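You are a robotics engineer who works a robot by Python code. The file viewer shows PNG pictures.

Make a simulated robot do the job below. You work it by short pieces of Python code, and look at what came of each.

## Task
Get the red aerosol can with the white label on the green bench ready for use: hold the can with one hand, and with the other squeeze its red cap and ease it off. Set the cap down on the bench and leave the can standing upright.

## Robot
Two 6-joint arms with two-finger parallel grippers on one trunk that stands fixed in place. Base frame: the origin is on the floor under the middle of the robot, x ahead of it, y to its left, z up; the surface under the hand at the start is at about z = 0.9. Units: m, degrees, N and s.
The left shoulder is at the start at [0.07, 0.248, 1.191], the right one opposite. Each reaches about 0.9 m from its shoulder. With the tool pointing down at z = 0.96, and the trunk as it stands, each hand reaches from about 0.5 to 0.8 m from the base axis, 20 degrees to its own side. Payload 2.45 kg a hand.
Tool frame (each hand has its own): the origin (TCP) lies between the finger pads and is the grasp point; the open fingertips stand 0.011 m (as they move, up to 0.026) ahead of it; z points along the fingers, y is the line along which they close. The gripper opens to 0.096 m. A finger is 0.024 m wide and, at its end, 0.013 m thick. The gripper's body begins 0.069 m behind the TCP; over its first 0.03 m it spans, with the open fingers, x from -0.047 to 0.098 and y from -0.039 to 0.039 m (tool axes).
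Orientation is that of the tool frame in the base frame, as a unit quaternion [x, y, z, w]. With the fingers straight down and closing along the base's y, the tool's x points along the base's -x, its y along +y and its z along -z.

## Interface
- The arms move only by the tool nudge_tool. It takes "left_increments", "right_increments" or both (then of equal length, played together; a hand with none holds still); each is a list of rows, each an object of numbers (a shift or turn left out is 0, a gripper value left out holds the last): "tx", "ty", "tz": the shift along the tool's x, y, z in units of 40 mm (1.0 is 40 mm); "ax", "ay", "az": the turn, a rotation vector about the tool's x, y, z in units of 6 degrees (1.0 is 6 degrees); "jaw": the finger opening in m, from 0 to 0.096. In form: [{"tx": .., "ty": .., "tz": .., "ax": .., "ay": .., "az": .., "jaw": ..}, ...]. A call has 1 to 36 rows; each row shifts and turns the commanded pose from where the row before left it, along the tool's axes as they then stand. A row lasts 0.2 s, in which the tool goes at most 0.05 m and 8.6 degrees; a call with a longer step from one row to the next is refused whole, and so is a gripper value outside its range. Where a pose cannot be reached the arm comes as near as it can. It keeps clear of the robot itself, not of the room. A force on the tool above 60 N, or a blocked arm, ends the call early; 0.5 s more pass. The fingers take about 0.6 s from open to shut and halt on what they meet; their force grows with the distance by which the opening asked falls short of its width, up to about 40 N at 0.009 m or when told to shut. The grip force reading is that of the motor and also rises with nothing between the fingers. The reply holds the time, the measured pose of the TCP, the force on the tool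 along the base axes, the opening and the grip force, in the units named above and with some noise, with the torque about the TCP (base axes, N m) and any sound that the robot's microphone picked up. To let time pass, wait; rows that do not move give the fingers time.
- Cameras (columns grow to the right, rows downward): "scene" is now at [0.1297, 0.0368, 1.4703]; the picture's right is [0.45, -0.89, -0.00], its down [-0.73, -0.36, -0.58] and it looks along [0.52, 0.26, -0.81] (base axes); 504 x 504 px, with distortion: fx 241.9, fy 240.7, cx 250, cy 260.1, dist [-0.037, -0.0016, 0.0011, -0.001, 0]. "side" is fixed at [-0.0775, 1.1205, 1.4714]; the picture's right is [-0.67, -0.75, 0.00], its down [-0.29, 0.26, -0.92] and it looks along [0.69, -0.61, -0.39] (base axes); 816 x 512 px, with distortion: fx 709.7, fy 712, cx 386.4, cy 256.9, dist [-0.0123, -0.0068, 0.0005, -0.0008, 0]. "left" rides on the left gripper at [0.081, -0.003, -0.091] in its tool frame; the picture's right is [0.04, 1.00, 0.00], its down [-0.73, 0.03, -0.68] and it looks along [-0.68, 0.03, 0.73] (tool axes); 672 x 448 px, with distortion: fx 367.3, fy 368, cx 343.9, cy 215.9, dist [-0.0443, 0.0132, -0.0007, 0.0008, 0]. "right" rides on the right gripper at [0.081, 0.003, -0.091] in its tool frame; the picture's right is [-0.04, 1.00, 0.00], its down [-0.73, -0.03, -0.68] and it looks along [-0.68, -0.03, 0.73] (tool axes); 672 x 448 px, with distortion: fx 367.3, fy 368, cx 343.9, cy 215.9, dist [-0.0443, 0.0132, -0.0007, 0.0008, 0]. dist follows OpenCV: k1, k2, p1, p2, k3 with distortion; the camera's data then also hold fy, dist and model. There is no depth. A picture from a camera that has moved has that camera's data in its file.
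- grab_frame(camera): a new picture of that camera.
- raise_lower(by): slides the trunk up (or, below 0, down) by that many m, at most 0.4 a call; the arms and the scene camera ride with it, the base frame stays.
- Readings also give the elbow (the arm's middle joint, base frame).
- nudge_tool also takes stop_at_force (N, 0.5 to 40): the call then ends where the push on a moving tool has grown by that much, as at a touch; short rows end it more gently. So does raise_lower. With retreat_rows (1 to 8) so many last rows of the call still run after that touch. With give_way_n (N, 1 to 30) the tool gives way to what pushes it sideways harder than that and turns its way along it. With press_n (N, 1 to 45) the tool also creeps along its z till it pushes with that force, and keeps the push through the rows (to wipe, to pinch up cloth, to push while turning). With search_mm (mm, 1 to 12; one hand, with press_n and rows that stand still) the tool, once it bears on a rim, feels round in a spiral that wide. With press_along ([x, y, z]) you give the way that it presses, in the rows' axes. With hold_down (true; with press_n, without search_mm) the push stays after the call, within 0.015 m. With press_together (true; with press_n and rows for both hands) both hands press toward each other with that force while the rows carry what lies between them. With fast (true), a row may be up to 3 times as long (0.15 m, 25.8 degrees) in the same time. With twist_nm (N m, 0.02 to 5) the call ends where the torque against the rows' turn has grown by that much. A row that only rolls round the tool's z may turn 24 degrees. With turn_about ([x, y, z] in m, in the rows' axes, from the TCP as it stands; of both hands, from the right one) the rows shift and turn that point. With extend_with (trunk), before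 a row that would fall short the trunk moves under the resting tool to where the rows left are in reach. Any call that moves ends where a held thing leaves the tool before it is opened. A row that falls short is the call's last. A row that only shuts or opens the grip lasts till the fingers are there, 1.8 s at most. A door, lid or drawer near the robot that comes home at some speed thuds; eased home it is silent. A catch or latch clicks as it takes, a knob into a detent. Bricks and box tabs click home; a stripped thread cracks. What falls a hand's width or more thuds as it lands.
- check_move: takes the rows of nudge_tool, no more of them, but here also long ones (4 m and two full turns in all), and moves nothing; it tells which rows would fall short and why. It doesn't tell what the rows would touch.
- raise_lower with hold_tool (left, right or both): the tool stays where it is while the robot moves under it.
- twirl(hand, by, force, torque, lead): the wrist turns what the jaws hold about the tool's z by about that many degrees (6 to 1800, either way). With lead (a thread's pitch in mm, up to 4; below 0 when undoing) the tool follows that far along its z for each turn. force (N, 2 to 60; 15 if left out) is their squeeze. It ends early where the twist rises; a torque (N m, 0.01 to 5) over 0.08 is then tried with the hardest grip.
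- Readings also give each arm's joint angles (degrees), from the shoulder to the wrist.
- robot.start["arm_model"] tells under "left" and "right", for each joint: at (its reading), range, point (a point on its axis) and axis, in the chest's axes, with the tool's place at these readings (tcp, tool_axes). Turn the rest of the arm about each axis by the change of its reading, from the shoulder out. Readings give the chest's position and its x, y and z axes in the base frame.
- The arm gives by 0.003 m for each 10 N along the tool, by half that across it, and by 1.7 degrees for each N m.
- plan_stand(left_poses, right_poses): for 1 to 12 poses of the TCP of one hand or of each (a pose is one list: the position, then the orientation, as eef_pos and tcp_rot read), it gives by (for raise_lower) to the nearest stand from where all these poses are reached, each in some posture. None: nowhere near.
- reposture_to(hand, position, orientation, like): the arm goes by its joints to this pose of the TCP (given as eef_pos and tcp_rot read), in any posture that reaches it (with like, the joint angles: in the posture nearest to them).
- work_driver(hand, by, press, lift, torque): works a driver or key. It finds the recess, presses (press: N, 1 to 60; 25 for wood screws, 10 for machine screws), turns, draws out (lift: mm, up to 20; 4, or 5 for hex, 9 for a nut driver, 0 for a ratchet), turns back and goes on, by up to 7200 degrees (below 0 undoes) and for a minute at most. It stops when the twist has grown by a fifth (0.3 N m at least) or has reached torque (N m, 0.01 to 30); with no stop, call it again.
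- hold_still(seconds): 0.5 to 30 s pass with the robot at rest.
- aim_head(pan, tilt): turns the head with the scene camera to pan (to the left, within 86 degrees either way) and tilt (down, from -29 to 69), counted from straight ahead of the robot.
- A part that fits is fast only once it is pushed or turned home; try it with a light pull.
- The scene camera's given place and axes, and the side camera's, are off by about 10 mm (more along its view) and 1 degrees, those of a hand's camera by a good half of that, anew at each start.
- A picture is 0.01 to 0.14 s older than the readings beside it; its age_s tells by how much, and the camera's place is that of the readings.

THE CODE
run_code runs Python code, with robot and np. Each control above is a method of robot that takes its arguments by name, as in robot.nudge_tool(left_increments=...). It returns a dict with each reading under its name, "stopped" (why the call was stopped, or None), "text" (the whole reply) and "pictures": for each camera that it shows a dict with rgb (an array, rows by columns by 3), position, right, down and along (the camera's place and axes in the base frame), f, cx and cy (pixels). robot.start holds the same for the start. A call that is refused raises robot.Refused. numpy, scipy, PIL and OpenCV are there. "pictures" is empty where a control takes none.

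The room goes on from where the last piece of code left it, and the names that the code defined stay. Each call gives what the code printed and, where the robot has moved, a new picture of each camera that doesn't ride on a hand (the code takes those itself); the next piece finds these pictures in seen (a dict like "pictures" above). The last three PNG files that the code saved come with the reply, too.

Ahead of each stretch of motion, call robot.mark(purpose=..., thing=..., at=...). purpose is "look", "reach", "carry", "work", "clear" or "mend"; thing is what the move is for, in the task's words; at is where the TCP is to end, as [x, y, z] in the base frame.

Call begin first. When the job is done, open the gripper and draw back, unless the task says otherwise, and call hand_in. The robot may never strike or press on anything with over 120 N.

Request:
begin()

```text
The code runs in /workdir/runs/start0.
time: 0.0
left_eef_pos: [0.6798, 0.2475, 1.1864]
left_tcp_rot: [0.0, 1.0, -0.001, 0.0]
left_wrist_force: [1.0, 0.0, 0.2]
left_moment: [0.0, 0.03, 0.03]
left_width: 0.096
left_grasp_force: 0.2
left_joint angles: [133.7, 0.0, 0.0, 55.0, 0.0, -78.5, 0.0]
left_elbow: [0.3661, 0.2472, 1.4298]
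right_eef_pos: [0.5642, -0.2481, 1.19]
right_tcp_rot: [0.0, 1.0, 0.0, 0.0]
right_wrist_force: [0.5, 1.0, 0.5]
right_moment: [0.01, 0.05, 0.01]
right_width: 0.0959
right_grasp_force: 0.0
right_joint angles: [153.3, 0.0, 0.0, 90.4, 0.0, -62.7, 0.0]
right_elbow: [0.2653, -0.2492, 1.5119]
trunk travel left (down, up): [-0.675, 0.165]
chest position: [0.0055, 0.0, 1.1907]
chest axes: [[1.0, 0.0, -0.0043], [0.0, 1.0, 0.0], [0.0043, 0.0, 1.0]]
head pan, tilt: [26.7, 54.1]
at 0 s; pictures: scene, side
```

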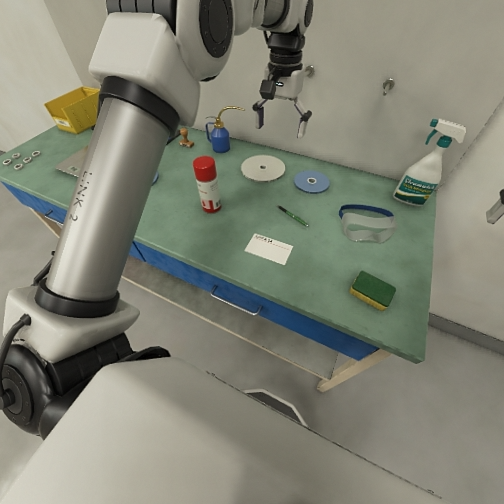

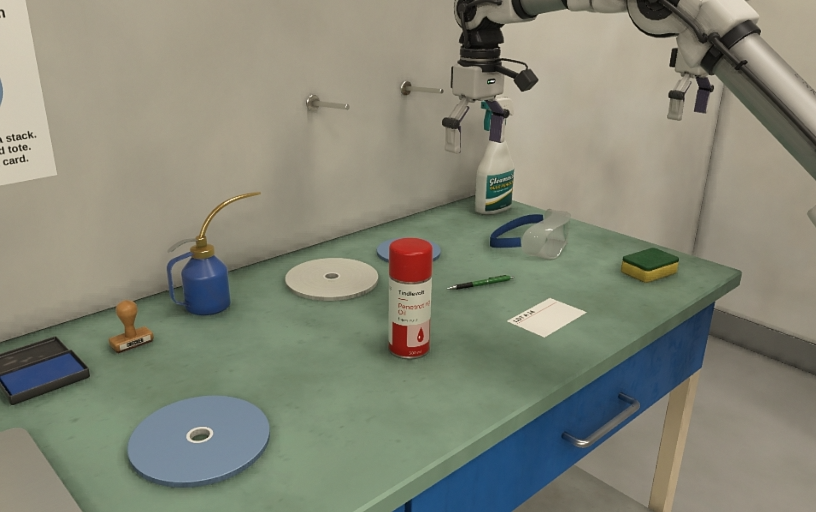

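```python
import numpy as np, cv2
from PIL import Image
from scipy.spatial.transform import Rotation as R
print(robot.start.keys())
print(robot.start['arm_model'])
P=robot.start['pictures']
for k,v in P.items(): print(k,{a:b for a,b in v.items() if a!='rgb'})
L=robot.grab_frame(camera='left'); print(L.keys(), L['pictures'].keys())
Rr=robot.grab_frame(camera='right')
Image.fromarray(L['pictures']['left']['rgb']).save('l.png')
def crop(p,x0,y0,x1,y1,s,name):
    Image.fromarray(p['rgb'][y0:y1,x0:x1]).resize(((x1-x0)*s,(y1-y0)*s),Image.BICUBIC).save(name)
crop(P['scene'],170,140,250,230,10,'a.png')
crop(P['side'],350,220,470,380,6,'b.png')
```

```text
dict_keys(['stopped', 'text', 'time', 'left_eef_pos', 'left_tcp_rot', 'left_wrist_force', 'left_moment', 'left_width', 'left_grasp_force', 'left_joint angles', 'left_elbow', 'right_eef_pos', 'right_tcp_rot', 'right_wrist_force', 'right_moment', 'right_width', 'right_grasp_force', 'right_joint angles', 'right_elbow', 'trunk travel left (down, up)', 'chest position', 'chest axes', 'head pan, tilt', 'pictures', 'arm_model'])
{'left': {'at': [133.69, 0.01, 0.0, 54.96, 0.0, -78.51, -0.02], 'range': [[-66.0, 170.0], [-23.0, 147.0], [0.0, 0.0], [2.0, 144.0], [-164.0, 164.0], [-115.0, 115.0], [-172.0, 172.0]], 'point': [[0.0649, 0.1759, 0.0005], [0.0649, 0.2482, 0.0005], [0.1461, 0.2482, 0.0788], [0.357, 0.2483, 0.239], [0.4607, 0.2483, 0.2503], [0.6684, 0.2483, 0.2098], [0.6689, 0.2483, 0.1548]], 'axis': [[0.0, -1.0, 0.0], [-0.6938, 0.0, 0.7201], [0.0, 0.0, 0.0], [-0.0001, 1.0, -0.0001], [-0.9815, -0.0001, 0.1913], [0.0001, -1.0, 0.0002], [-0.008, 0.0002, 1.0]], 'slides': [False, False, False, False, False, False, False], 'tcp': [0.6701, 0.2483, 0.0032], 'tool_axes': [[-1.0, 0.0002, -0.008], [0.0002, 1.0, -0.0002], [0.008, -0.0002,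 -1.0]]}, 'right': {'at': [153.29, 0.01, 0.0, 90.37, 0.0, -62.69, 0.0], 'range': [[-66.0, 170.0], [-23.0, 147.0], [0.0, 0.0], [2.0, 144.0], [-164.0, 164.0], [-115.0, 115.0], [-172.0, 172.0]], 'point': [[0.0649, -0.1759, 0.0005], [0.0649, -0.2482, 0.0005], [0.1151, -0.2483, 0.1015], [0.2601, -0.2483, 0.3231], [0.363, -0.2483, 0.3058], [0.5518, -0.2483, 0.2103], [0.5522, -0.2483, 0.1553]], 'axis': [[0.0, -1.0, 0.0], [0.8952, 0.0, -0.4456], [0.0, 0.0, 0.0], [0.0, 1.0, 0.0001], [0.8923, 0.0, -0.4514], [-0.0001, -1.0, -0.0002], [0.0083, 0.0002, -1.0]], 'slides': [False, False, False, False, False, False, False], 'tcp': [0.5535, -0.2483, 0.0037], 'tool_axes': [[-1.0, 0.0, -0.0083], [0.0, 1.0, 0.0002], [0.0083, 0.0002, -1.0]]}}
scene {'position': array([0.1297, 0.0368, 1.4703]), 'right': array([ 0.4488, -0.8936, -0.0019]), 'down': array([-0.726 , -0.3633, -0.5839]), 'along': array([ 0.5211,  0.2634, -0.8118]), 'f': 241.9, 'cx': 250.0, 'cy': 260.1, 'fy': 240.7, 'dist': array([-0.037 , -0.0016,  0.0011, -0.001 ,  0.    ]), 'model': 'radial', 'age_s': 0.017}
right {'position': array([ 0.4831, -0.2439,  1.2789]), 'right': array([ 0.0406,  0.9992, -0.0011]), 'down': array([ 0.7333, -0.029 ,  0.6792]), 'along': array([ 0.6787, -0.0283, -0.7339]), 'f': 367.3, 'cx': 343.9, 'cy': 215.9, 'fy': 368.0, 'dist': array([-0.0443,  0.0132, -0.0007,  0.0008,  0.    ]), 'model': 'radial', 'age_s': 0.047}
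left {'position': array([0.5984, 0.2449, 1.2786]), 'right': array([-0.04  ,  0.9992,  0.0015]), 'down': array([0.7353, 0.0284, 0.6771]), 'along': array([ 0.6764,  0.0282, -0.7359]), 'f': 367.3, 'cx': 343.9, 'cy': 215.9, 'fy': 368.0, 'dist': array([-0.0443,  0.0132, -0.0007,  0.0008,  0.    ]), 'model': 'radial', 'age_s': 0.024}
side {'position': array([-0.0775,  1.1205,  1.4714]), 'right': array([-0.6658, -0.7461,  0.    ]), 'down': array([-0.29  ,  0.2588, -0.9213]), 'along': array([ 0.6874, -0.6135, -0.3887]), 'f': 709.7, 'cx': 386.4, 'cy': 256.9, 'fy': 712.0, 'dist': array([-0.0123, -0.0068,  0.0005, -0.0008,  0.    ]), 'model': 'radial', 'age_s': 0.107}
dict_keys(['stopped', 'text', 'taken', 'pictures']) dict_keys(['left'])
at 0 s; pictures: l.png, a.png, b.png
```

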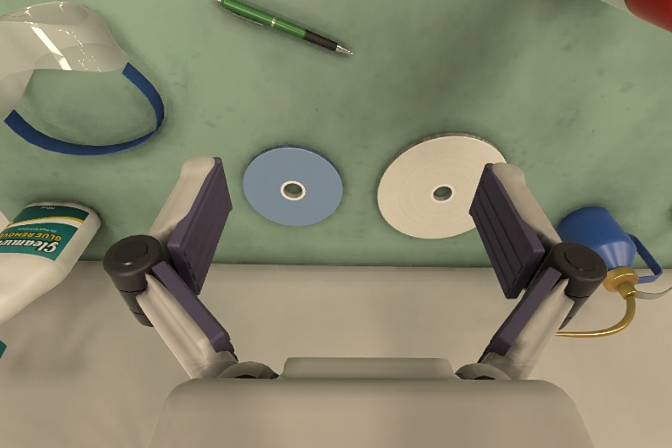

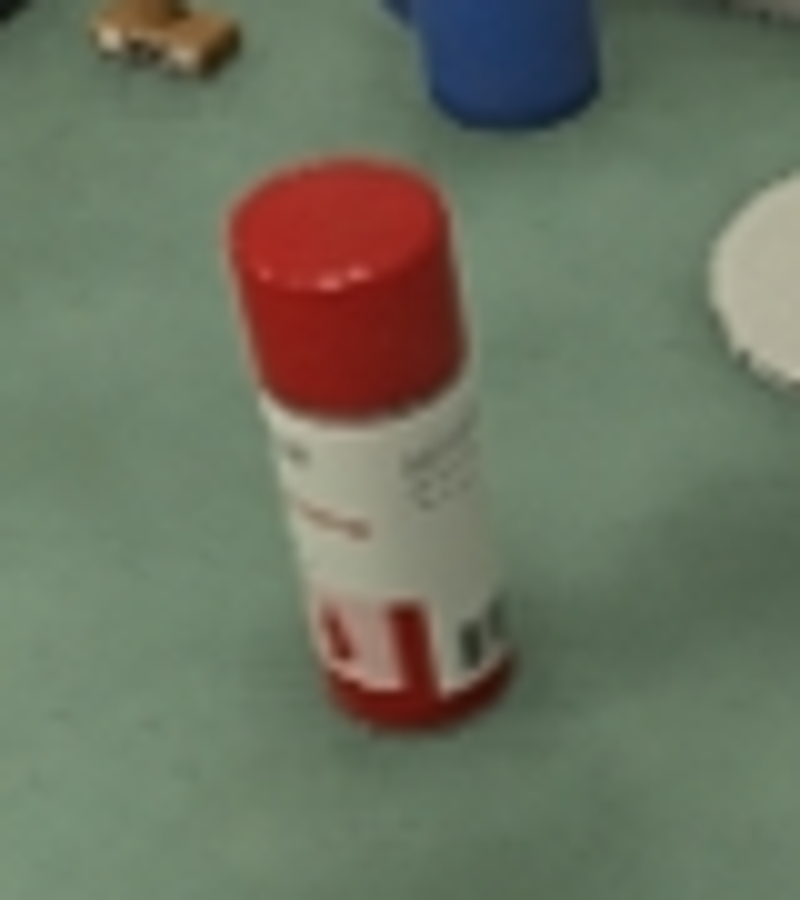

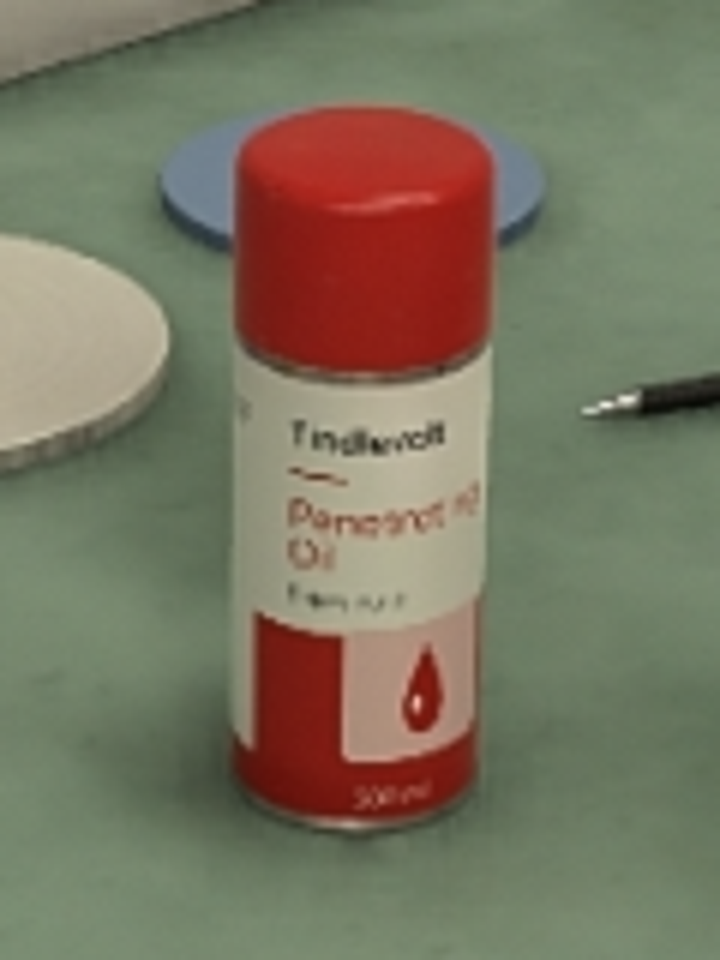

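```python
def K(p): return np.array([[p['f'],0,p['cx']],[0,p.get('fy',p['f']),p['cy']],[0,0,1.]])
def ray(p,u,v):
    x,y=cv2.undistortPoints(np.array([[[u,v]]],float),K(p),np.array(p['dist'],float))[0,0]
    d=x*np.array(p['right'])+y*np.array(p['down'])+np.array(p['along']); return np.array(p['position']),d/np.linalg.norm(d)
def proj(p,X):
    X=np.atleast_2d(X)-p['position']; C=np.stack([X@p['right'],X@p['down'],X@p['along']],1)
    return cv2.projectPoints(C,np.zeros(3),np.zeros(3),K(p),np.array(p['dist'],float))[0][:,0]
def tri(*rs):
    A=np.zeros((3,3));b=np.zeros(3)
    for o,d in rs:
        M=np.eye(3)-np.outer(d,d);A+=M;b+=M@o
    X=np.linalg.solve(A,b); return X,[round(float(np.linalg.norm(np.cross(X-o,d))),4) for o,d in rs]
def onz(r,z): o,d=r; return o+d*(z-o[2])/d[2]
sc,sd,lf=P['scene'],P['side'],P['left']
print('top',tri(ray(sc,170+34-.5,140+22.3-.5),ray(sd,350+366/6-.5,220+155/6-.5)))
print('base',tri(ray(sc,170+42-.5,140+66-.5),ray(sd,350+354/6-.5,220+775/6-.5)))
print('white disc',tri(ray(sc,263,168),ray(sd,332,275.5),ray(lf,442,193)))
print('pen tip',tri(ray(sc,278,206),ray(sd,447,289),ray(lf,353,54)))
print('blue disc',tri(ray(sc,312,181),ray(lf,293,190)))
for n,(u,v) in dict(corner=(424,361),edge=(140,237),edge2=(10,182),card1=(256,234),card2=(293,247),card3=(285,264),card4=(245,250),sponge=(372,290)).items(): print(n,onz(ray(sc,u,v),0.9))
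for n,(u,v) in dict(corner=(741,270),edge=(400,490),bigdisc=(200,435),oil=(207,303),stamp=(130,342),card=(546,317)).items(): print(n,onz(ray(sd,u,v),0.9))
Image.fromarray(Rr['pictures']['right']['rgb']).save('r.png')
Image.fromarray(sc['rgb']).resize((1008,1008),Image.BICUBIC).save('a.png')
```

```text
top (array([0.63270979, 0.43936876, 1.07674342]), [0.0016, 0.0016])
base (array([0.63547527, 0.44128656, 0.90363957]), [0.0057, 0.0057])
white disc (array([0.90141854, 0.37915197, 0.91455703]), [0.0102, 0.0048, 0.0115])
pen tip (array([0.73058752, 0.24793468, 0.90811894]), [0.0138, 0.0011, 0.0134])
blue disc (array([0.90195307, 0.18207813, 0.91512293]), [0.0132, 0.0132])
corner [ 0.41952639 -0.26071939  0.9       ]
edge [0.4214939  0.57194693 0.9       ]
edge2 [0.41273389 1.26468642 0.9       ]
card1 [0.59527805 0.25062987 0.9       ]
card2 [0.5979408  0.12747715 0.9       ]
card3 [0.52841166 0.12570436 0.9       ]
card4 [0.52254532 0.25203713 0.9       ]
sponge [ 0.55400421 -0.11647261  0.9       ]
corner [ 0.41251048 -0.26473425  0.9       ]
edge [0.40200254 0.67117043 0.9       ]
bigdisc [0.65115393 0.79517407 0.9       ]
oil [0.98917788 0.60037775 0.9       ]
stamp [0.94584642 0.76228718 0.9       ]
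card [0.55082449 0.19009288 0.9       ]
at 0 s; pictures: r.png, a.png
```

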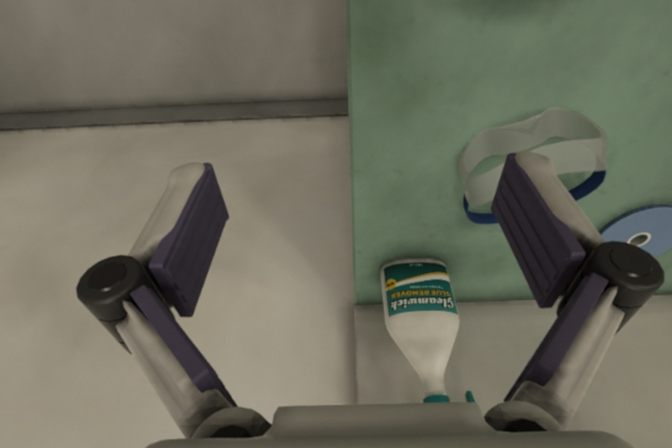

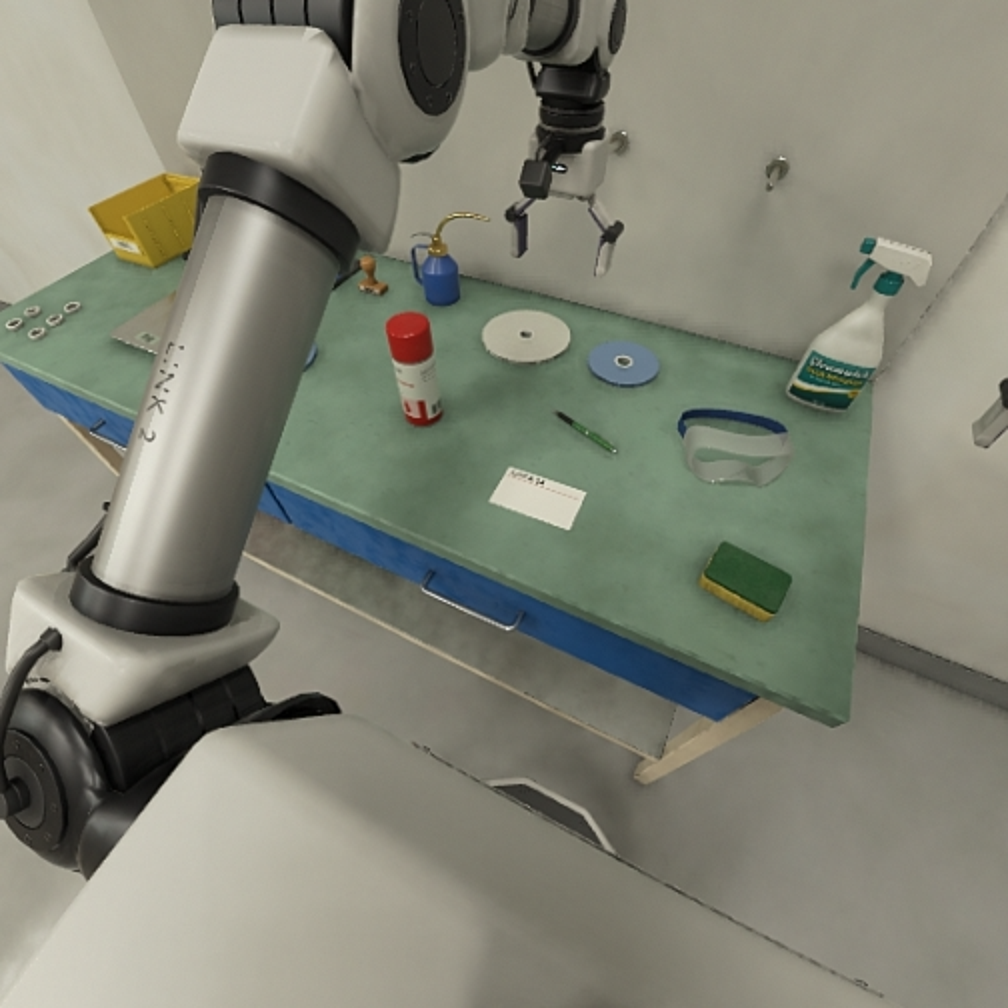

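```python
from scipy.optimize import least_squares
AM=robot.start['arm_model']
CH=np.array(robot.start['chest position']); CA=np.array(robot.start['chest axes']).T
def fk(h,q,ch=None,full=False):
    m=AM[h]; ch=CH if ch is None else ch
    Rm=np.eye(3); t=np.zeros(3); pts=[]
    for i in range(7):
        p=np.array(m['point'][i]); pts.append(ch+CA@(Rm@p+t))
        if i==2: continue
        a=np.array(m['axis'][i]); a=a/np.linalg.norm(a)
        Ri=R.from_rotvec(a*np.radians(q[i]-m['at'][i])).as_matrix()
        t=t+Rm@(p-Ri@p); Rm=Rm@Ri
    pos=ch+CA@(Rm@np.array(m['tcp'])+t); rot=CA@Rm@np.array(m['tool_axes']).T
    return (pos,rot,pts) if full else (pos,rot)
IDX=[0,1,3,4,5,6]
def ik(h,pos,rot,q0,ch=None):
    rg=np.array(AM[h]['range'])[IDX]
    def f(x):
        q=np.zeros(7);q[IDX]=x; p,r=fk(h,q,ch)
        return np.r_[(p-pos)*5,R.from_matrix(r@rot.T).as_rotvec()]
    x0=np.clip(np.array(q0,float)[IDX],rg[:,0]+.1,rg[:,1]-.1)
    s=least_squares(f,x0,bounds=(rg[:,0],rg[:,1]),x_scale=50)
    q=np.zeros(7);q[IDX]=s.x; return q,np.linalg.norm(s.fun)
def side_rot(yaw,tilt,up=True):
    y,t=np.radians([yaw,tilt]); z=np.array([np.cos(y)*np.cos(t),np.sin(y)*np.cos(t),-np.sin(t)])
    x=np.array([np.cos(y)*np.sin(t),np.sin(y)*np.sin(t),np.cos(t)])*(1 if up else -1)
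    return np.stack([x,np.cross(z,x),z],1)
def down_rot(yaw): return R.from_euler('z',yaw,degrees=True).as_matrix()@np.diag([-1.,1,-1])
np.set_printoptions(precision=3,suppress=True,linewidth=160)
qL=np.array(robot.start['left_joint angles']); qR=np.array(robot.start['right_joint angles'])
print(fk('left',qL)[0],fk('right',qR)[0])
def sols(h,pos,rot):
    out=[]
    for j5,j6,j7 in [(0,60,160),(0,60,-160),(60,60,120),(-60,60,-120),(140,-60,0),(-140,-60,0),(0,-60,0),(90,-60,60),(-90,-60,-60)]:
        q,e=ik(h,np.array(pos),rot,[120,10,0,90,j5,j6,j7])
        if e<2e-3 and not any(np.abs(q-o).max()<2 for o in out): out.append(q)
    return [np.round(o) for o in out]
for yaw in (20,0,-20,-40,-60):
    print('pick',yaw,sols('left',[0.634,0.44,0.97],side_rot(yaw,10)))
for pos in ([0.55,0,1.0],[0.55,-0.05,1.0],[0.6,0.0,1.0]):
  for yaw in (-30,-45,-60,-75):
    print('mid',pos,yaw,sols('left',pos,side_rot(yaw,10)))
for pos in ([0.55,0,1.08],[0.55,-0.05,1.08],[0.6,0.0,1.08],[0.6,0.0,0.93],[0.55,0.0,0.93],[0.65,0.03,1.08]):
    print('right',pos,sols('right',pos,down_rot(-30)))
for n,(u,v) in dict(g1=(685,450),g2=(730,485),g3=(780,480),s1=(725,548),s2=(790,585),s3=(770,620),s4=(700,580),pen=(615,453)).items(): print(n,onz(ray(sc,u/2,v/2),0.9))
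```

```text
[0.675 0.248 1.191] [ 0.559 -0.248  1.192]
pick 20 [array([116.,  26.,   0., 113.,  -1.,  79., 169.])]
pick 0 [array([118.,  40.,   0., 110., -33.,  68., 166.]), array([118.,  40.,   0., 110., 147., -68., -14.])]
pick -20 [array([119.,  48.,   0., 100., 114., -57.,   0.])]
pick -40 [array([ 115.,   48.,    0.,   84.,  -96.,   62., -156.]), array([115.,  48.,   0.,  85.,  84., -62.,  24.])]
pick -60 [array([ 104.,   43.,    0.,   63., -111.,   82., -141.]), array([104.,  43.,   0.,  63.,  69., -82.,  39.])]
mid [0.55, 0, 1.0] -30 []
mid [0.55, 0, 1.0] -45 []
mid [0.55, 0, 1.0] -60 [array([120., -16.,   0., 117., 133., -85.,   7.])]
mid [0.55, 0, 1.0] -75 [array([ 118.,  -10.,    0.,  108.,  -68.,   80., -169.]), array([118., -10.,   0., 108., 112., -80.,  11.])]
mid [0.55, -0.05, 1.0] -30 []
mid [0.55, -0.05, 1.0] -45 []
mid [0.55, -0.05, 1.0] -60 []
mid [0.55, -0.05, 1.0] -75 [array([ 118.,  -19.,    0.,  106.,  -60.,   82., -166.]), array([118., -19.,   0., 106., 120., -82.,  14.])]
mid [0.6, 0.0, 1.0] -30 []
mid [0.6, 0.0, 1.0] -45 [array([ 120.,  -22.,    0.,  114.,  -27.,   81., -168.]), array([120., -22.,   0., 114., 153., -81.,  12.])]
mid [0.6, 0.0, 1.0] -60 [array([ 118.,  -13.,    0.,  107.,  -50.,   78., -168.]), array([118., -13.,   0., 107., 130., -78.,  12.])]
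mid [0.6, 0.0, 1.0] -75 [array([ 115.,   -8.,    0.,   97.,  -71.,   77., -162.]), array([115.,  -8.,   0.,  97., 109., -77.,  18.])]
right [0.55, 0, 1.08] []
right [0.55, -0.05, 1.08] []
right [0.6, 0.0, 1.08] []
right [0.6, 0.0, 0.93] []
right [0.55, 0.0, 0.93] []
right [0.65, 0.03, 1.08] []
g1 [0.758 0.015 0.9  ]
g2 [ 0.716 -0.066  0.9  ]
g3 [ 0.762 -0.136  0.9  ]
s1 [ 0.594 -0.083  0.9  ]
s2 [ 0.574 -0.174  0.9  ]
s3 [ 0.509 -0.158  0.9  ]
s4 [ 0.527 -0.063  0.9  ]
pen [0.7   0.116 0.9  ]
at 0 s; pictures: none, as the robot has not moved
```

```python
from scipy.interpolate import CubicSpline
for pos in ([0.60,0.0,1.09],[0.60,-0.02,1.09],[0.60,-0.02,1.17],[0.61,0.02,0.93]):
    for yaw in (75,90):
        print('right',pos,yaw,sols('right',pos,side_rot(yaw,60)))
for yaw in (-70,-80): print('left',sols('left',[0.6,-0.01,1.0],side_rot(yaw,8)))
state=robot.start
def pose(h,s=None):
    s=state if s is None else s
    return np.array(s[h+'_eef_pos'],float),R.from_quat(s[h+'_tcp_rot']).as_matrix()
def rows_from(p0,R0,poses,jaws=None):
    rows=[]
    for i,(p,Rm) in enumerate(poses):
        t=R0.T@(p-p0)/0.04; a=np.degrees(R.from_matrix(R0.T@Rm).as_rotvec())/6
        r=dict(zip(['tx','ty','tz','ax','ay','az'],[round(float(v),4) for v in np.r_[t,a]]))
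        if jaws is not None and jaws[i] is not None: r['jaw']=float(jaws[i])
        rows.append(r); p0,R0=p,Rm
    return rows
def stepmax(rows): return max(np.linalg.norm([r.get(k,0) for k in('tx','ty','tz')])*0.04 for r in rows),max(np.linalg.norm([r.get(k,0) for k in('ax','ay','az')])*6 for r in rows)
def ease(n,a=0.18):
    t=(np.arange(n)+.5)/n; v=np.minimum(1,np.minimum(t,1-t)/a+0.15); return np.cumsum(v)/v.sum()
def jpath(h,qs,n,p0,R0,pe,Re):
    qs=np.array(qs); s=np.linspace(0,1,len(qs)); cs=CubicSpline(s,qs,bc_type='natural')
    u=np.linspace(0,1,300); ps=[fk(h,cs(x)) for x in u]
    d=[0]+[max(np.linalg.norm(ps[i+1][0]-ps[i][0])/0.05,np.degrees(R.from_matrix(ps[i][1].T@ps[i+1][1]).magnitude())/8.6) for i in range(299)]
    d=np.cumsum(d); out=[]
    e0=p0-ps[0][0]; r0=R.from_matrix(R0@ps[0][1].T).as_rotvec(); e1=pe-ps[-1][0]; r1=R.from_matrix(Re@ps[-1][1].T).as_rotvec()
    for f in ease(n):
        x=np.interp(f*d[-1],d,u); p,r=fk(h,cs(x))
        out.append((p+e0*(1-f)+e1*f,R.from_rotvec(r0*(1-f)+r1*f).as_matrix()@r))
    return out
G=np.array([[x,y,z] for x in(-.012,.012) for y in(-.062,-.048,.048,.062) for z in(.012,-.02)]+[[x,y,-.045] for x in(-.015,.015) for y in(-.075,.075)]+[[x,y,z] for x in(-.047,0,.05,.098) for y in(-.04,0,.04) for z in(-.069,-.1,-.14)]+[[.125,0,-.11]])
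def clear_can(p,Rm,c,top=1.08,r=0.033):
    W=p+G@Rm.T; dr=np.maximum(np.linalg.norm(W[:,:2]-c[:2],axis=1)-r,0); dz=np.maximum(W[:,2]-top,0)
    return np.hypot(dr,dz).min(),W[:,2].min()
can=np.array([0.634,0.44,0.968]); Rg=side_rot(-30,8)
pre=can-0.11*Rg[:,2]
qpre,e=ik('left',pre,Rg,[118,48,0,95,100,-60,10]); print(qpre,e)
qvia=(qL+qpre)/2+np.array([14,4,0,10,0,0,0]); print(fk('left',qvia)[0])
p0,R0=pose('left')
path=jpath('left',[qL,qvia,qpre],28,p0,R0,pre,Rg)
for p,r in path: print(p,r[:,2],np.round(clear_can(p,r,can),3))
rows=rows_from(p0,R0,path); print(stepmax(rows))
print(robot.check_move(left_increments=rows)['text'])
```

```text
right [0.6, 0.0, 1.09] 75 [array([ 141.,  -22.,    0.,   90., -119.,   50., -101.]), array([141., -22.,   0.,  90.,  61., -50.,  79.])]
right [0.6, 0.0, 1.09] 90 [array([ 137.,  -19.,    0.,   84., -126.,   58., -108.]), array([137., -19.,   0.,  84.,  54., -58.,  72.])]
right [0.6, -0.02, 1.09] 75 [array([ 141.,  -19.,    0.,   92., -121.,   49., -102.]), array([141., -19.,   0.,  92.,  59., -49.,  78.])]
right [0.6, -0.02, 1.09] 90 [array([ 138.,  -17.,    0.,   85., -128.,   57., -110.]), array([138., -17.,   0.,  85.,  52., -57.,  70.])]
right [0.6, -0.02, 1.17] 75 [array([ 148.,  -18.,    0.,   87., -128.,   57.,  -93.]), array([148., -18.,   0.,  87.,  52., -57.,  87.])]
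right [0.6, -0.02, 1.17] 90 [array([ 144.,  -16.,    0.,   80., -132.,   65., -102.]), array([144., -16.,   0.,  80.,  48., -65.,  78.])]
right [0.61, 0.02, 0.93] 75 []
right [0.61, 0.02, 0.93] 90 [array([ 119.,  -21.,    0.,   79., -120.,   45., -118.]), array([119., -21.,   0.,  79.,  60., -45.,  62.])]
left [array([ 115.,  -11.,    0.,  100.,  -62.,   79., -164.]), array([115., -11.,   0., 100., 118., -79.,  16.])]
left [array([ 113.,   -8.,    0.,   92.,  -75.,   79., -159.]), array([113.,  -8.,   0.,  92., 105., -79.,  21.])]
[148.524  89.998   0.    100.672  44.265 -28.132  33.265] 0.00010735309980828704
[0.591 0.411 1.196]
[0.678 0.254 1.188] [ 0.006 -0.022 -1.   ] [0.135 1.175]
[0.676 0.264 1.192] [ 0.017 -0.058 -0.998] [0.128 1.176]
[0.671 0.279 1.196] [ 0.035 -0.11  -0.993] [0.12  1.177]
[0.665 0.297 1.201] [ 0.061 -0.177 -0.982] [0.112 1.177]
[0.657 0.316 1.205] [ 0.096 -0.255 -0.962] [0.104 1.177]
[0.649 0.333 1.209] [ 0.134 -0.331 -0.934] [0.098 1.175]
[0.64  0.347 1.211] [ 0.174 -0.403 -0.898] [0.094 1.173]
[0.632 0.36  1.213] [ 0.215 -0.471 -0.855] [0.09 1.17]
[0.624 0.371 1.213] [ 0.257 -0.534 -0.806] [0.086 1.166]
[0.616 0.381 1.212] [ 0.299 -0.59  -0.75 ] [0.082 1.161]
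[0.61  0.389 1.21 ] [ 0.34  -0.64  -0.689] [0.077 1.156]
[0.603 0.396 1.206] [ 0.38  -0.681 -0.626] [0.073 1.15 ]
[0.598 0.403 1.202] [ 0.419 -0.715 -0.56 ] [0.07  1.143]
[0.594 0.41  1.195] [ 0.458 -0.739 -0.494] [0.066 1.136]
[0.59  0.416 1.187] [ 0.496 -0.755 -0.43 ] [0.062 1.128]
[0.587 0.423 1.177] [ 0.533 -0.761 -0.37 ] [0.058 1.118]
[0.585 0.43  1.165] [ 0.57  -0.759 -0.315] [0.054 1.108]
[0.582 0.437 1.151] [ 0.607 -0.749 -0.266] [0.048 1.097]
[0.58  0.445 1.135] [ 0.643 -0.732 -0.224] [0.045 1.084]
[0.577 0.453 1.118] [ 0.679 -0.71  -0.189] [0.045 1.071]
[0.574 0.46  1.099] [ 0.713 -0.682 -0.162] [0.034 1.05 ]
[0.569 0.468 1.079] [ 0.746 -0.65  -0.143] [0.028 1.03 ]
[0.564 0.475 1.057] [ 0.777 -0.615 -0.131] [0.034 1.01 ]
[0.558 0.482 1.035] [ 0.806 -0.579 -0.127] [0.046 0.989]
[0.552 0.487 1.015] [ 0.828 -0.547 -0.128] [0.057 0.972]
[0.546 0.491 1.   ] [ 0.843 -0.522 -0.132] [0.065 0.96 ]
[0.542 0.493 0.989] [ 0.853 -0.505 -0.136] [0.071 0.951]
[0.54  0.494 0.983] [ 0.858 -0.495 -0.139] [0.074 0.946]
(np.float64(0.02433546712105605), np.float64(6.6888464476320575))
left hand would fall short: row 26 (row 26: the arm can't take that pose from this posture; short by 0.017 m and 4.0 degrees; the last pose is in reach with the trunk moved by 0.05 m; with extend_with the robot looks for a place from which the rows are in reach)
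at 0 s; pictures: scene, side
```

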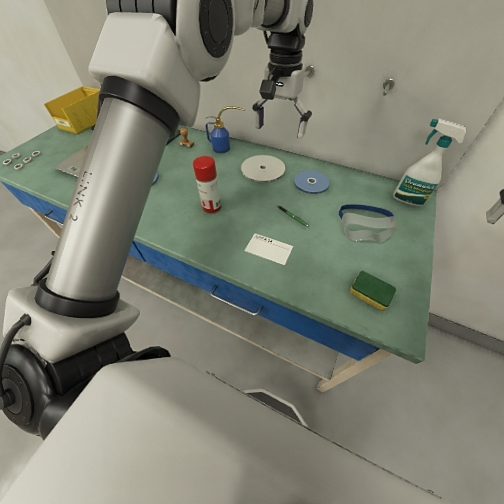

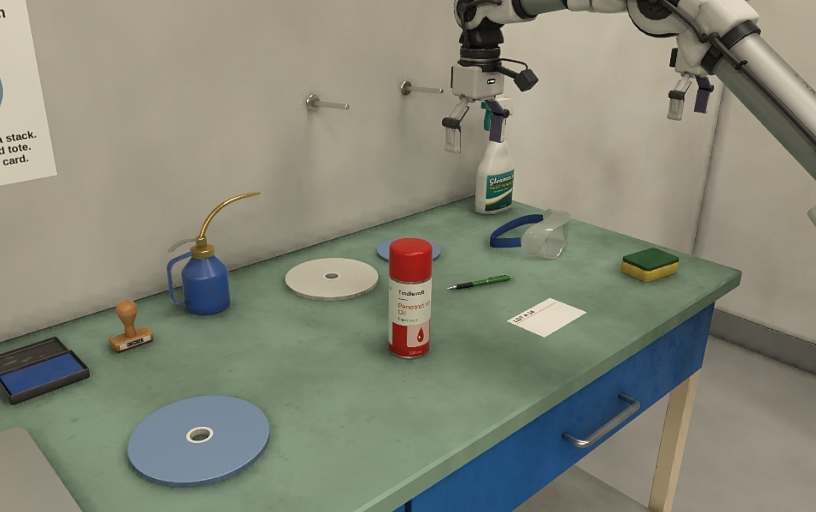

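```python
for dz in (0,0.06,0.12):
    ch=CH+[0,0,dz]
    for yaw in (0,-10,-20,-30):
        Rg=side_rot(yaw,8); o=[]
        for b in (0.095,0):
            q,e=ik('left',can-b*Rg[:,2],Rg,[118,48,0,95,120,-60,0],ch); o+= [np.round(q),round(e,3)]
        print(dz,yaw,*o)
    q,e=ik('left',np.array([0.6,-0.01,1.0]),side_rot(-70,8),[115,-10,0,100,118,-79,16],ch); print('  mid',np.round(q),round(e,3))
    for p in ([0.6,-0.01,1.09],[0.6,-0.01,1.17],[0.61,0.02,0.93]):
        q,e=ik('right',np.array(p),side_rot(90,60),[137,-19,0,84,54,-58,72],ch); print('  right',np.round(q),round(e,3))
```

```text
0 0 [126.  61.   0. 126. 138. -69. -33.] 0.0 [117.  39.   0. 109. 146. -71. -13.] 0.0
0 -10 [135.  75.   0. 119. 121. -46. -31.] 0.0 [118.  44.   0. 105. 131. -64.  -8.] 0.0
0 -20 [141.  82.   0. 110.  93. -32.  -9.] 0.0 [117.  47.   0.  99. 114. -60.   1.] 0.0
0 -30 [135.  75.   0. 100.  70. -41.  16.] 0.0 [116.  48.   0.  92.  98. -60.  12.] 0.0
  mid [115. -11.   0. 100. 118. -79.  16.] 0.0
  right [137. -18.   0.  84.  53. -57.  71.] 0.0
  right [143. -17.   0.  80.  48. -66.  79.] 0.0
  right [119. -21.   0.  79.  60. -45.  62.] 0.0
0.06 0 [110.  49.   0. 119. 138. -82. -22.] 0.0 [106.  35.   0. 103. 148. -77.  -7.] 0.0
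0.06 -10 [114.  59.   0. 113. 120. -68. -18.] 0.0 [106.  39.   0.  99. 132. -72.  -4.] 0.0
0.06 -20 [116.  63.   0. 104. 102. -60.  -6.] 0.0 [105.  42.   0.  93. 118. -69.   3.] 0.0
0.06 -30 [114.  62.   0.  94.  86. -61.   9.] 0.0 [104.  43.   0.  86. 104. -69.  12.] 0.0
  mid [107. -10.   0.  94. 118. -79.  12.] 0.0
  right [132. -18.   0.  86.  56. -52.  65.] 0.0
  right [139. -18.   0.  84.  52. -59.  73.] 0.0
  right [111. -20.   0.  76.  61. -41.  59.] 0.0
0.12 0 [ 98.  41.   0. 111. 141. -91. -13.] 0.0 [ 95.  30.   0.  94. 150. -81.  -2.] 0.0
0.12 -10 [ 99.  48.   0. 105. 124. -81. -11.] 0.0 [ 95.  34.   0.  90. 136. -78.   1.] 0.0
0.12 -20 [100.  52.   0.  96. 109. -75.  -3.] 0.0 [ 94.  37.   0.  84. 122. -75.   6.] 0.0
0.12 -30 [ 98.  52.   0.  86.  96. -75.   8.] 0.0 [ 92.  38.   0.  77. 109. -76.  14.] 0.0
  mid [ 98.  -9.   0.  87. 117. -78.  10.] 0.0
  right [125. -18.   0.  86.  60. -47.  60.] 0.0
  right [134. -18.   0.  86.  55. -54.  67.] 0.0
  right [102. -19.   0.  70.  60. -38.  58.] 0.0
at 0 s; pictures: none, as the robot has not moved
```

```python
Rg=side_rot(-25,8); pre=can-0.095*Rg[:,2]
robot.mark(purpose='reach',thing='red aerosol can',at=[float(v) for v in pre])
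state=robot.raise_lower(by=0.07); print(state['text'])
CH=np.array(state['chest position']); CA=np.array(state['chest axes']).T
qL=np.array(state['left_joint angles'])
qpre,e=ik('left',pre,Rg,[114,60,0,95,95,-60,0]); print(qpre,e)
qvia=(qL+qpre)/2+np.array([10,8,0,14,0,0,0])
p0,R0=pose('left')
path=jpath('left',[qL,qvia,qpre],26,p0,R0,pre,Rg)
cl=np.array([clear_can(p,r,can) for p,r in path]); print(cl.T); print(np.array([p for p,r in path]).T)
rows=rows_from(p0,R0,path); print(stepmax(rows))
chk=robot.check_move(left_increments=rows); print(chk)
```

```text
time: 1.5
left_eef_pos: [0.6799, 0.2475, 1.2565]
left_tcp_rot: [0.0, 1.0, -0.001, -0.001]
left_wrist_force: [-0.6, 0.4, -0.5]
left_moment: [0.02, 0.05, 0.03]
left_width: 0.096
left_grasp_force: 0.1
left_joint angles: [133.7, 0.0, 0.0, 55.1, 0.0, -78.4, 0.0]
left_elbow: [0.3637, 0.2505, 1.4976]
right_eef_pos: [0.5644, -0.2489, 1.2582]
right_tcp_rot: [0.0, 1.0, 0.0, -0.001]
right_wrist_force: [-0.1, -0.1, 0.3]
right_moment: [-0.01, 0.0, 0.0]
right_width: 0.0959
right_grasp_force: 0.0
right_joint angles: [153.3, 0.0, 0.0, 90.5, 0.0, -62.6, 0.0]
right_elbow: [0.2691, -0.2486, 1.5843]
trunk travel left (down, up): [-0.745, 0.095]
chest position: [0.0054, -0.0007, 1.2611]
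chest axes: [[1.0, 0.0, -0.0047], [0.0, 1.0, 0.0], [0.0047, 0.0, 1.0]]
head pan, tilt: [26.7, 54.1]
[112.261  61.072   0.     97.809  94.761 -62.435   1.61 ] 2.981975202545998e-13
[[0.187 0.176 0.162 0.143 0.127 0.116 0.111 0.11  0.103 0.101 0.09  0.082 0.076 0.072 0.066 0.054 0.043 0.023 0.021 0.008 0.    0.    0.018 0.038 0.052 0.061]
 [1.239 1.229 1.215 1.199 1.182 1.168 1.155 1.145 1.136 1.129 1.124 1.119 1.115 1.111 1.106 1.096 1.081 1.065 1.048 1.03  1.011 0.991 0.973 0.959 0.949 0.944]]
[[0.677 0.671 0.662 0.651 0.639 0.627 0.616 0.606 0.597 0.589 0.583 0.578 0.575 0.573 0.573 0.574 0.575 0.577 0.578 0.577 0.575 0.571 0.564 0.558 0.552 0.549]
 [0.251 0.256 0.263 0.27  0.277 0.281 0.285 0.287 0.289 0.291 0.293 0.296 0.3   0.306 0.313 0.323 0.335 0.349 0.366 0.384 0.404 0.426 0.446 0.462 0.474 0.48 ]
 [1.253 1.246 1.237 1.226 1.216 1.207 1.199 1.193 1.187 1.183 1.178 1.174 1.17  1.164 1.156 1.147 1.135 1.121 1.104 1.085 1.063 1.04  1.018 1.    0.988 0.981]]
(np.float64(0.03217134551118433), np.float64(7.410243129614574))
{'stopped': None, 'text': 'every row is in reach', 'every row is in reach': '', 'pictures': {}}
at 1 s; pictures: scene, side
```

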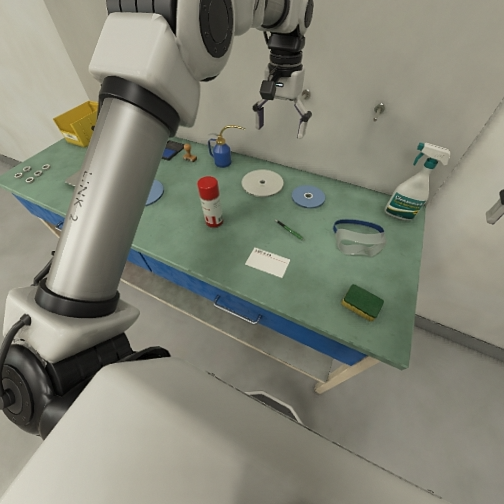

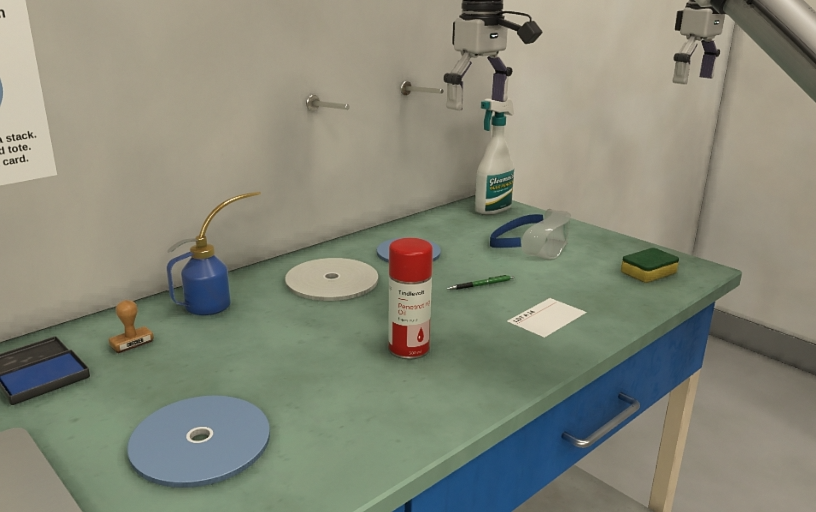

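```python
def cpath(ps,rs,n,a=0.18):
    ps=np.array(ps,float)
    d=[0]+[max(np.linalg.norm(ps[i+1]-ps[i])/0.05,np.degrees(R.from_matrix(rs[i].T@rs[i+1]).magnitude())/8.6) for i in range(len(ps)-1)]
    s=np.cumsum(d)/np.sum(d)
    from scipy.spatial.transform import RotationSpline, Slerp
    from scipy.interpolate import PchipInterpolator
    cs=PchipInterpolator(s,ps); rr=RotationSpline(s,R.from_matrix(np.array(rs))) if len(ps)>2 else Slerp(s,R.from_matrix(np.array(rs)))
    return [(cs(min(f,1)),rr(min(f,1)).as_matrix()) for f in ease(n,a)]
def trace(h,path,q):
    out=[]
    for p,r in path:
        q,e=ik(h,p,r,q); out.append(np.r_[q,e*1000])
    return np.array(out)
from scipy.spatial.transform import Slerp
sl=Slerp([0,1],R.from_matrix([R0,Rg])); print(np.degrees(R.from_matrix(R0.T@Rg).magnitude()))
jo=jpath('left',[qL,qvia,qpre],26,p0,R0,pre,Rg)
path=cpath([p0,[0.60,0.36,1.225],[0.553,0.465,1.125],pre],[R0,jo[9][1],jo[18][1],Rg],27)
cl=np.array([clear_can(p,r,can) for p,r in path]); print(cl.T); print(np.round(trace('left',path,qL)))
rows=rows_from(p0,R0,path); print(stepmax(rows))
print(robot.check_move(left_increments=rows)['text'])
```

```text
161.10644213249427
[[0.19  0.184 0.176 0.164 0.151 0.139 0.128 0.119 0.111 0.105 0.101 0.097 0.094 0.092 0.09  0.086 0.084 0.081 0.067 0.052 0.04  0.042 0.047 0.053 0.057 0.059
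  0.061]
 [1.243 1.239 1.234 1.227 1.218 1.209 1.2   1.191 1.183 1.175 1.168 1.16  1.153 1.145 1.136 1.128 1.112 1.096 1.08  1.065 1.047 1.026 1.002 0.98  0.963 0.951
  0.944]]
[[133.   1.   0.  54.   1. -79.   0.   0.]
 [133.   2.   0.  55.   3. -80.   0.   0.]
 [133.   5.   0.  56.   5. -81.   0.   0.]
 [134.   8.   0.  57.   8. -81.   1.   0.]
 [134.  12.   0.  59.  11. -82.   1.   0.]
 [135.  15.   0.  61.  14. -83.   2.   0.]
 [135.  19.   0.  62.  17. -84.   2.   0.]
 [134.  23.   0.  64.  20. -85.   3.   0.]
 [134.  27.   0.  65.  23. -85.   4.   0.]
 [134.  30.   0.  66.  26. -86.   5.   0.]
 [133.  34.   0.  67.  28. -86.   6.   0.]
 [133.  37.   0.  69.  31. -86.   8.   0.]
 [132.  41.   0.  70.  34. -86.   9.   0.]
 [132.  45.   0.  72.  36. -85.  11.   0.]
 [132.  49.   0.  74.  39. -84.  13.   0.]
 [132.  52.   0.  76.  41. -82.  14.   0.]
 [131.  56.   0.  78.  43. -79.  16.   0.]
 [132.  59.   0.  81.  46. -76.  17.   0.]
 [132.  62.   0.  84.  48. -72.  18.   0.]
 [132.  65.   0.  87.  51. -67.  18.   0.]
 [131.  68.   0.  90.  55. -62.  17.   0.]
 [129.  69.   0.  93.  61. -59.  15.   0.]
 [126.  68.   0.  95.  70. -57.  10.   0.]
 [121.  66.   0.  96.  79. -58.   6.   0.]
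 [117.  64.   0.  97.  87. -60.   4.   0.]
 [114.  62.   0.  98.  92. -61.   2.   0.]
 [112.  61.   0.  98.  95. -62.   2.   0.]]
(np.float64(0.027337963640329907), np.float64(7.236426330724303))
every row is in reach
at 1 s; pictures: scene, side
```

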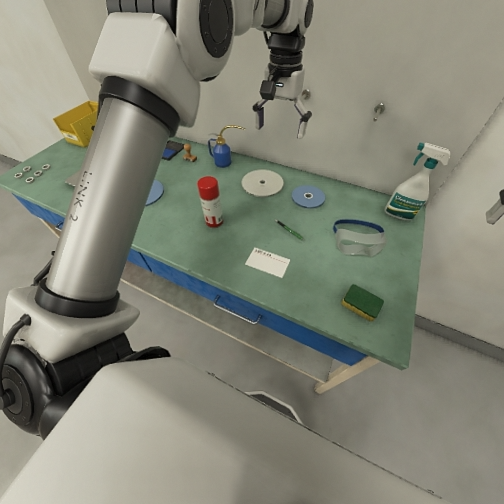

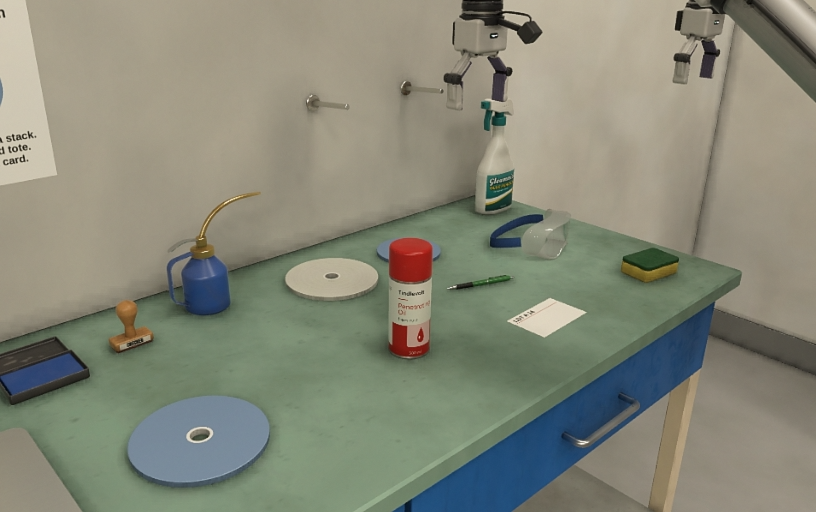

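```python
state=robot.nudge_tool(left_increments=rows); print(state['text']); print(pre)
L1=robot.grab_frame(camera='left')['pictures']['left']
Image.fromarray(L1['rgb']).resize((1344,896),Image.BICUBIC).save('l.png')
```

```text
time: 8.1
left_eef_pos: [0.5477, 0.4815, 0.9842]
left_tcp_rot: [0.738, -0.164, 0.64, 0.139]
left_wrist_force: [-1.6, 1.0, -0.3]
left_moment: [0.0, -0.01, 0.01]
left_width: 0.096
left_grasp_force: 0.0
left_joint angles: [114.3, 62.9, 0.0, 99.3, 93.9, -60.4, 0.3]
left_elbow: [0.2378, 0.5859, 1.3036]
right_eef_pos: [0.5627, -0.248, 1.2593]
right_tcp_rot: [0.0, 1.0, 0.0, -0.001]
right_wrist_force: [-0.4, -0.5, 1.2]
right_moment: [0.01, -0.01, 0.0]
right_width: 0.0959
right_grasp_force: 0.2
right_joint angles: [153.1, 0.1, 0.0, 90.2, -0.1, -62.8, 0.0]
right_elbow: [0.2695, -0.2474, 1.5781]
left joints allow a turn about the tool's z of: [170.0, -170.0]
trunk travel left (down, up): [-0.745, 0.095]
chest position: [0.0044, 0.0022, 1.2605]
chest axes: [[1.0, 0.0, -0.0032], [0.0, 1.0, -0.0016], [0.0032, 0.0016, 1.0]]
head pan, tilt: [26.7, 54.1]
[0.549 0.48  0.981]
at 8 s; pictures: scene, side, l.png
```

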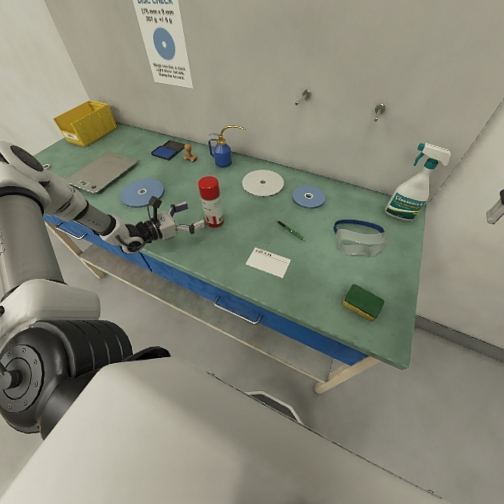

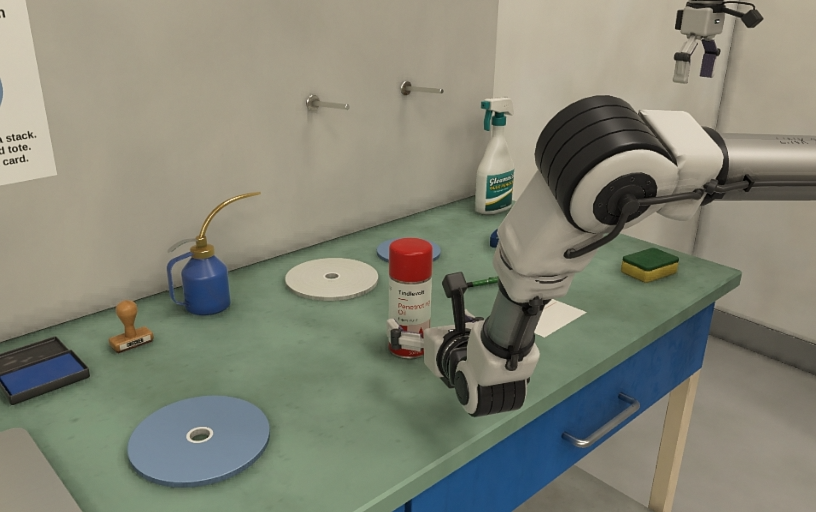

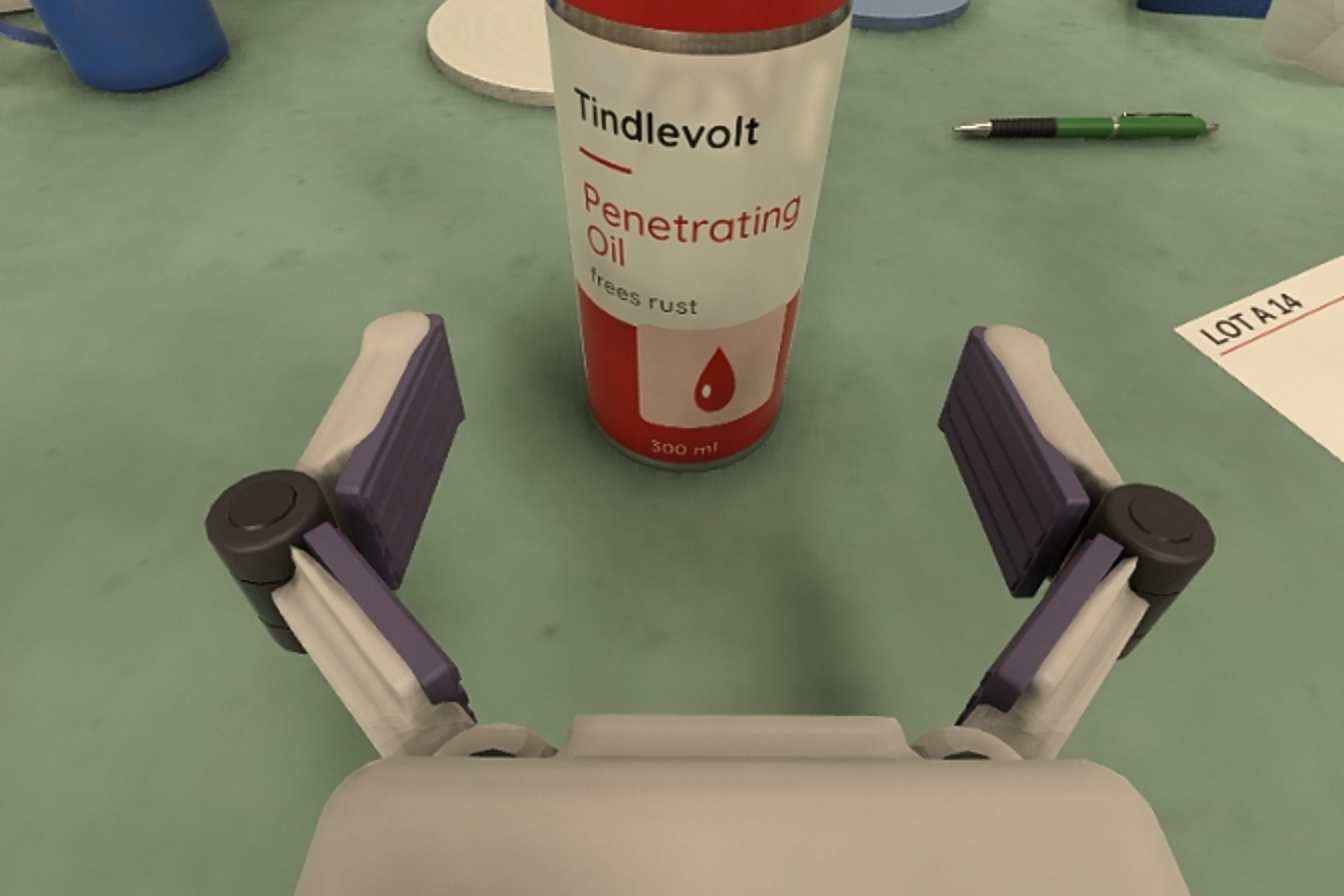

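```python
def r2(p,u,v): return ray(p,u/2-.25,v/2-.25)
def az(r): return np.arctan2(r[1][1],r[1][0])
o=L1['position']
for (a,b) in [((548,20),(851,20)),((566,200),(819,200)),((586,390),(786,390))]:
    al,ar=az(r2(L1,*a)),az(r2(L1,*b)); half=(al-ar)/2; mid=(al+ar)/2
    print(np.degrees([half,mid]),[o[:2]+rr/np.sin(half)*np.array([np.cos(mid),np.sin(mid)]) for rr in (0.0315,0.0325,0.033)])
half,mid=np.radians(11.0),mid
al,ar=az(r2(L1,566,200)),az(r2(L1,819,200)); half=(al-ar)/2
for rr in (0.0315,0.0325,0.033):
    D=rr/np.sin(half)-rr
    print(rr,[round(float(o[2]+D*r2(L1,*uv)[1][2]/np.linalg.norm(r2(L1,*uv)[1][:2])),4) for uv in [(685,471),(700,55),(700,32)]])
# finger tips for camera check
p,r=pose('left')
print(proj(L1,p+np.array([[.012,-.048,.011],[.012,.048,.011],[-.012,-.048,.011],[-.012,.048,.011]])@r.T)*2)
print('pen tip',tri(r2(L1,952,128),ray(lf,353,54)), tri(r2(L1,952,128),ray(sd,447,289)))
for uv in [(368,372),(368,384),(368,205),(354,832)]:
    rr=ray(sd,350+uv[0]/6-.5,220+uv[1]/6-.5); D=np.linalg.norm(can[:2]-rr[0][:2])-0.0325; print(rr[0][2]+D*rr[1][2]/np.linalg.norm(rr[1][:2]))
```

```text
[ 11.029 -25.966] [array([0.625, 0.443]), array([0.63 , 0.441]), array([0.632, 0.44 ])]
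[ 11.151 -26.057] [array([0.623, 0.444]), array([0.628, 0.442]), array([0.63 , 0.441])]
[ 11.388 -26.293] [array([0.62 , 0.445]), array([0.624, 0.443]), array([0.627, 0.441])]
0.0315 [0.8965, 1.0194, 1.0233]
0.0325 [0.8908, 1.0176, 1.0216]
0.033 [0.8879, 1.0167, 1.0208]
[[389.734 306.709]
 [967.132 326.569]
 [419.48  416.087]
 [929.728 431.861]]
pen tip (array([0.724, 0.259, 0.904]), [0.0008, 0.0008]) (array([0.528, 0.465, 1.045]), [0.0037, 0.0037])
1.0307561032480381
1.0275113629997494
1.0751178687263994
0.9004329494837321
at 8 s; pictures: none, as the robot has not moved
```

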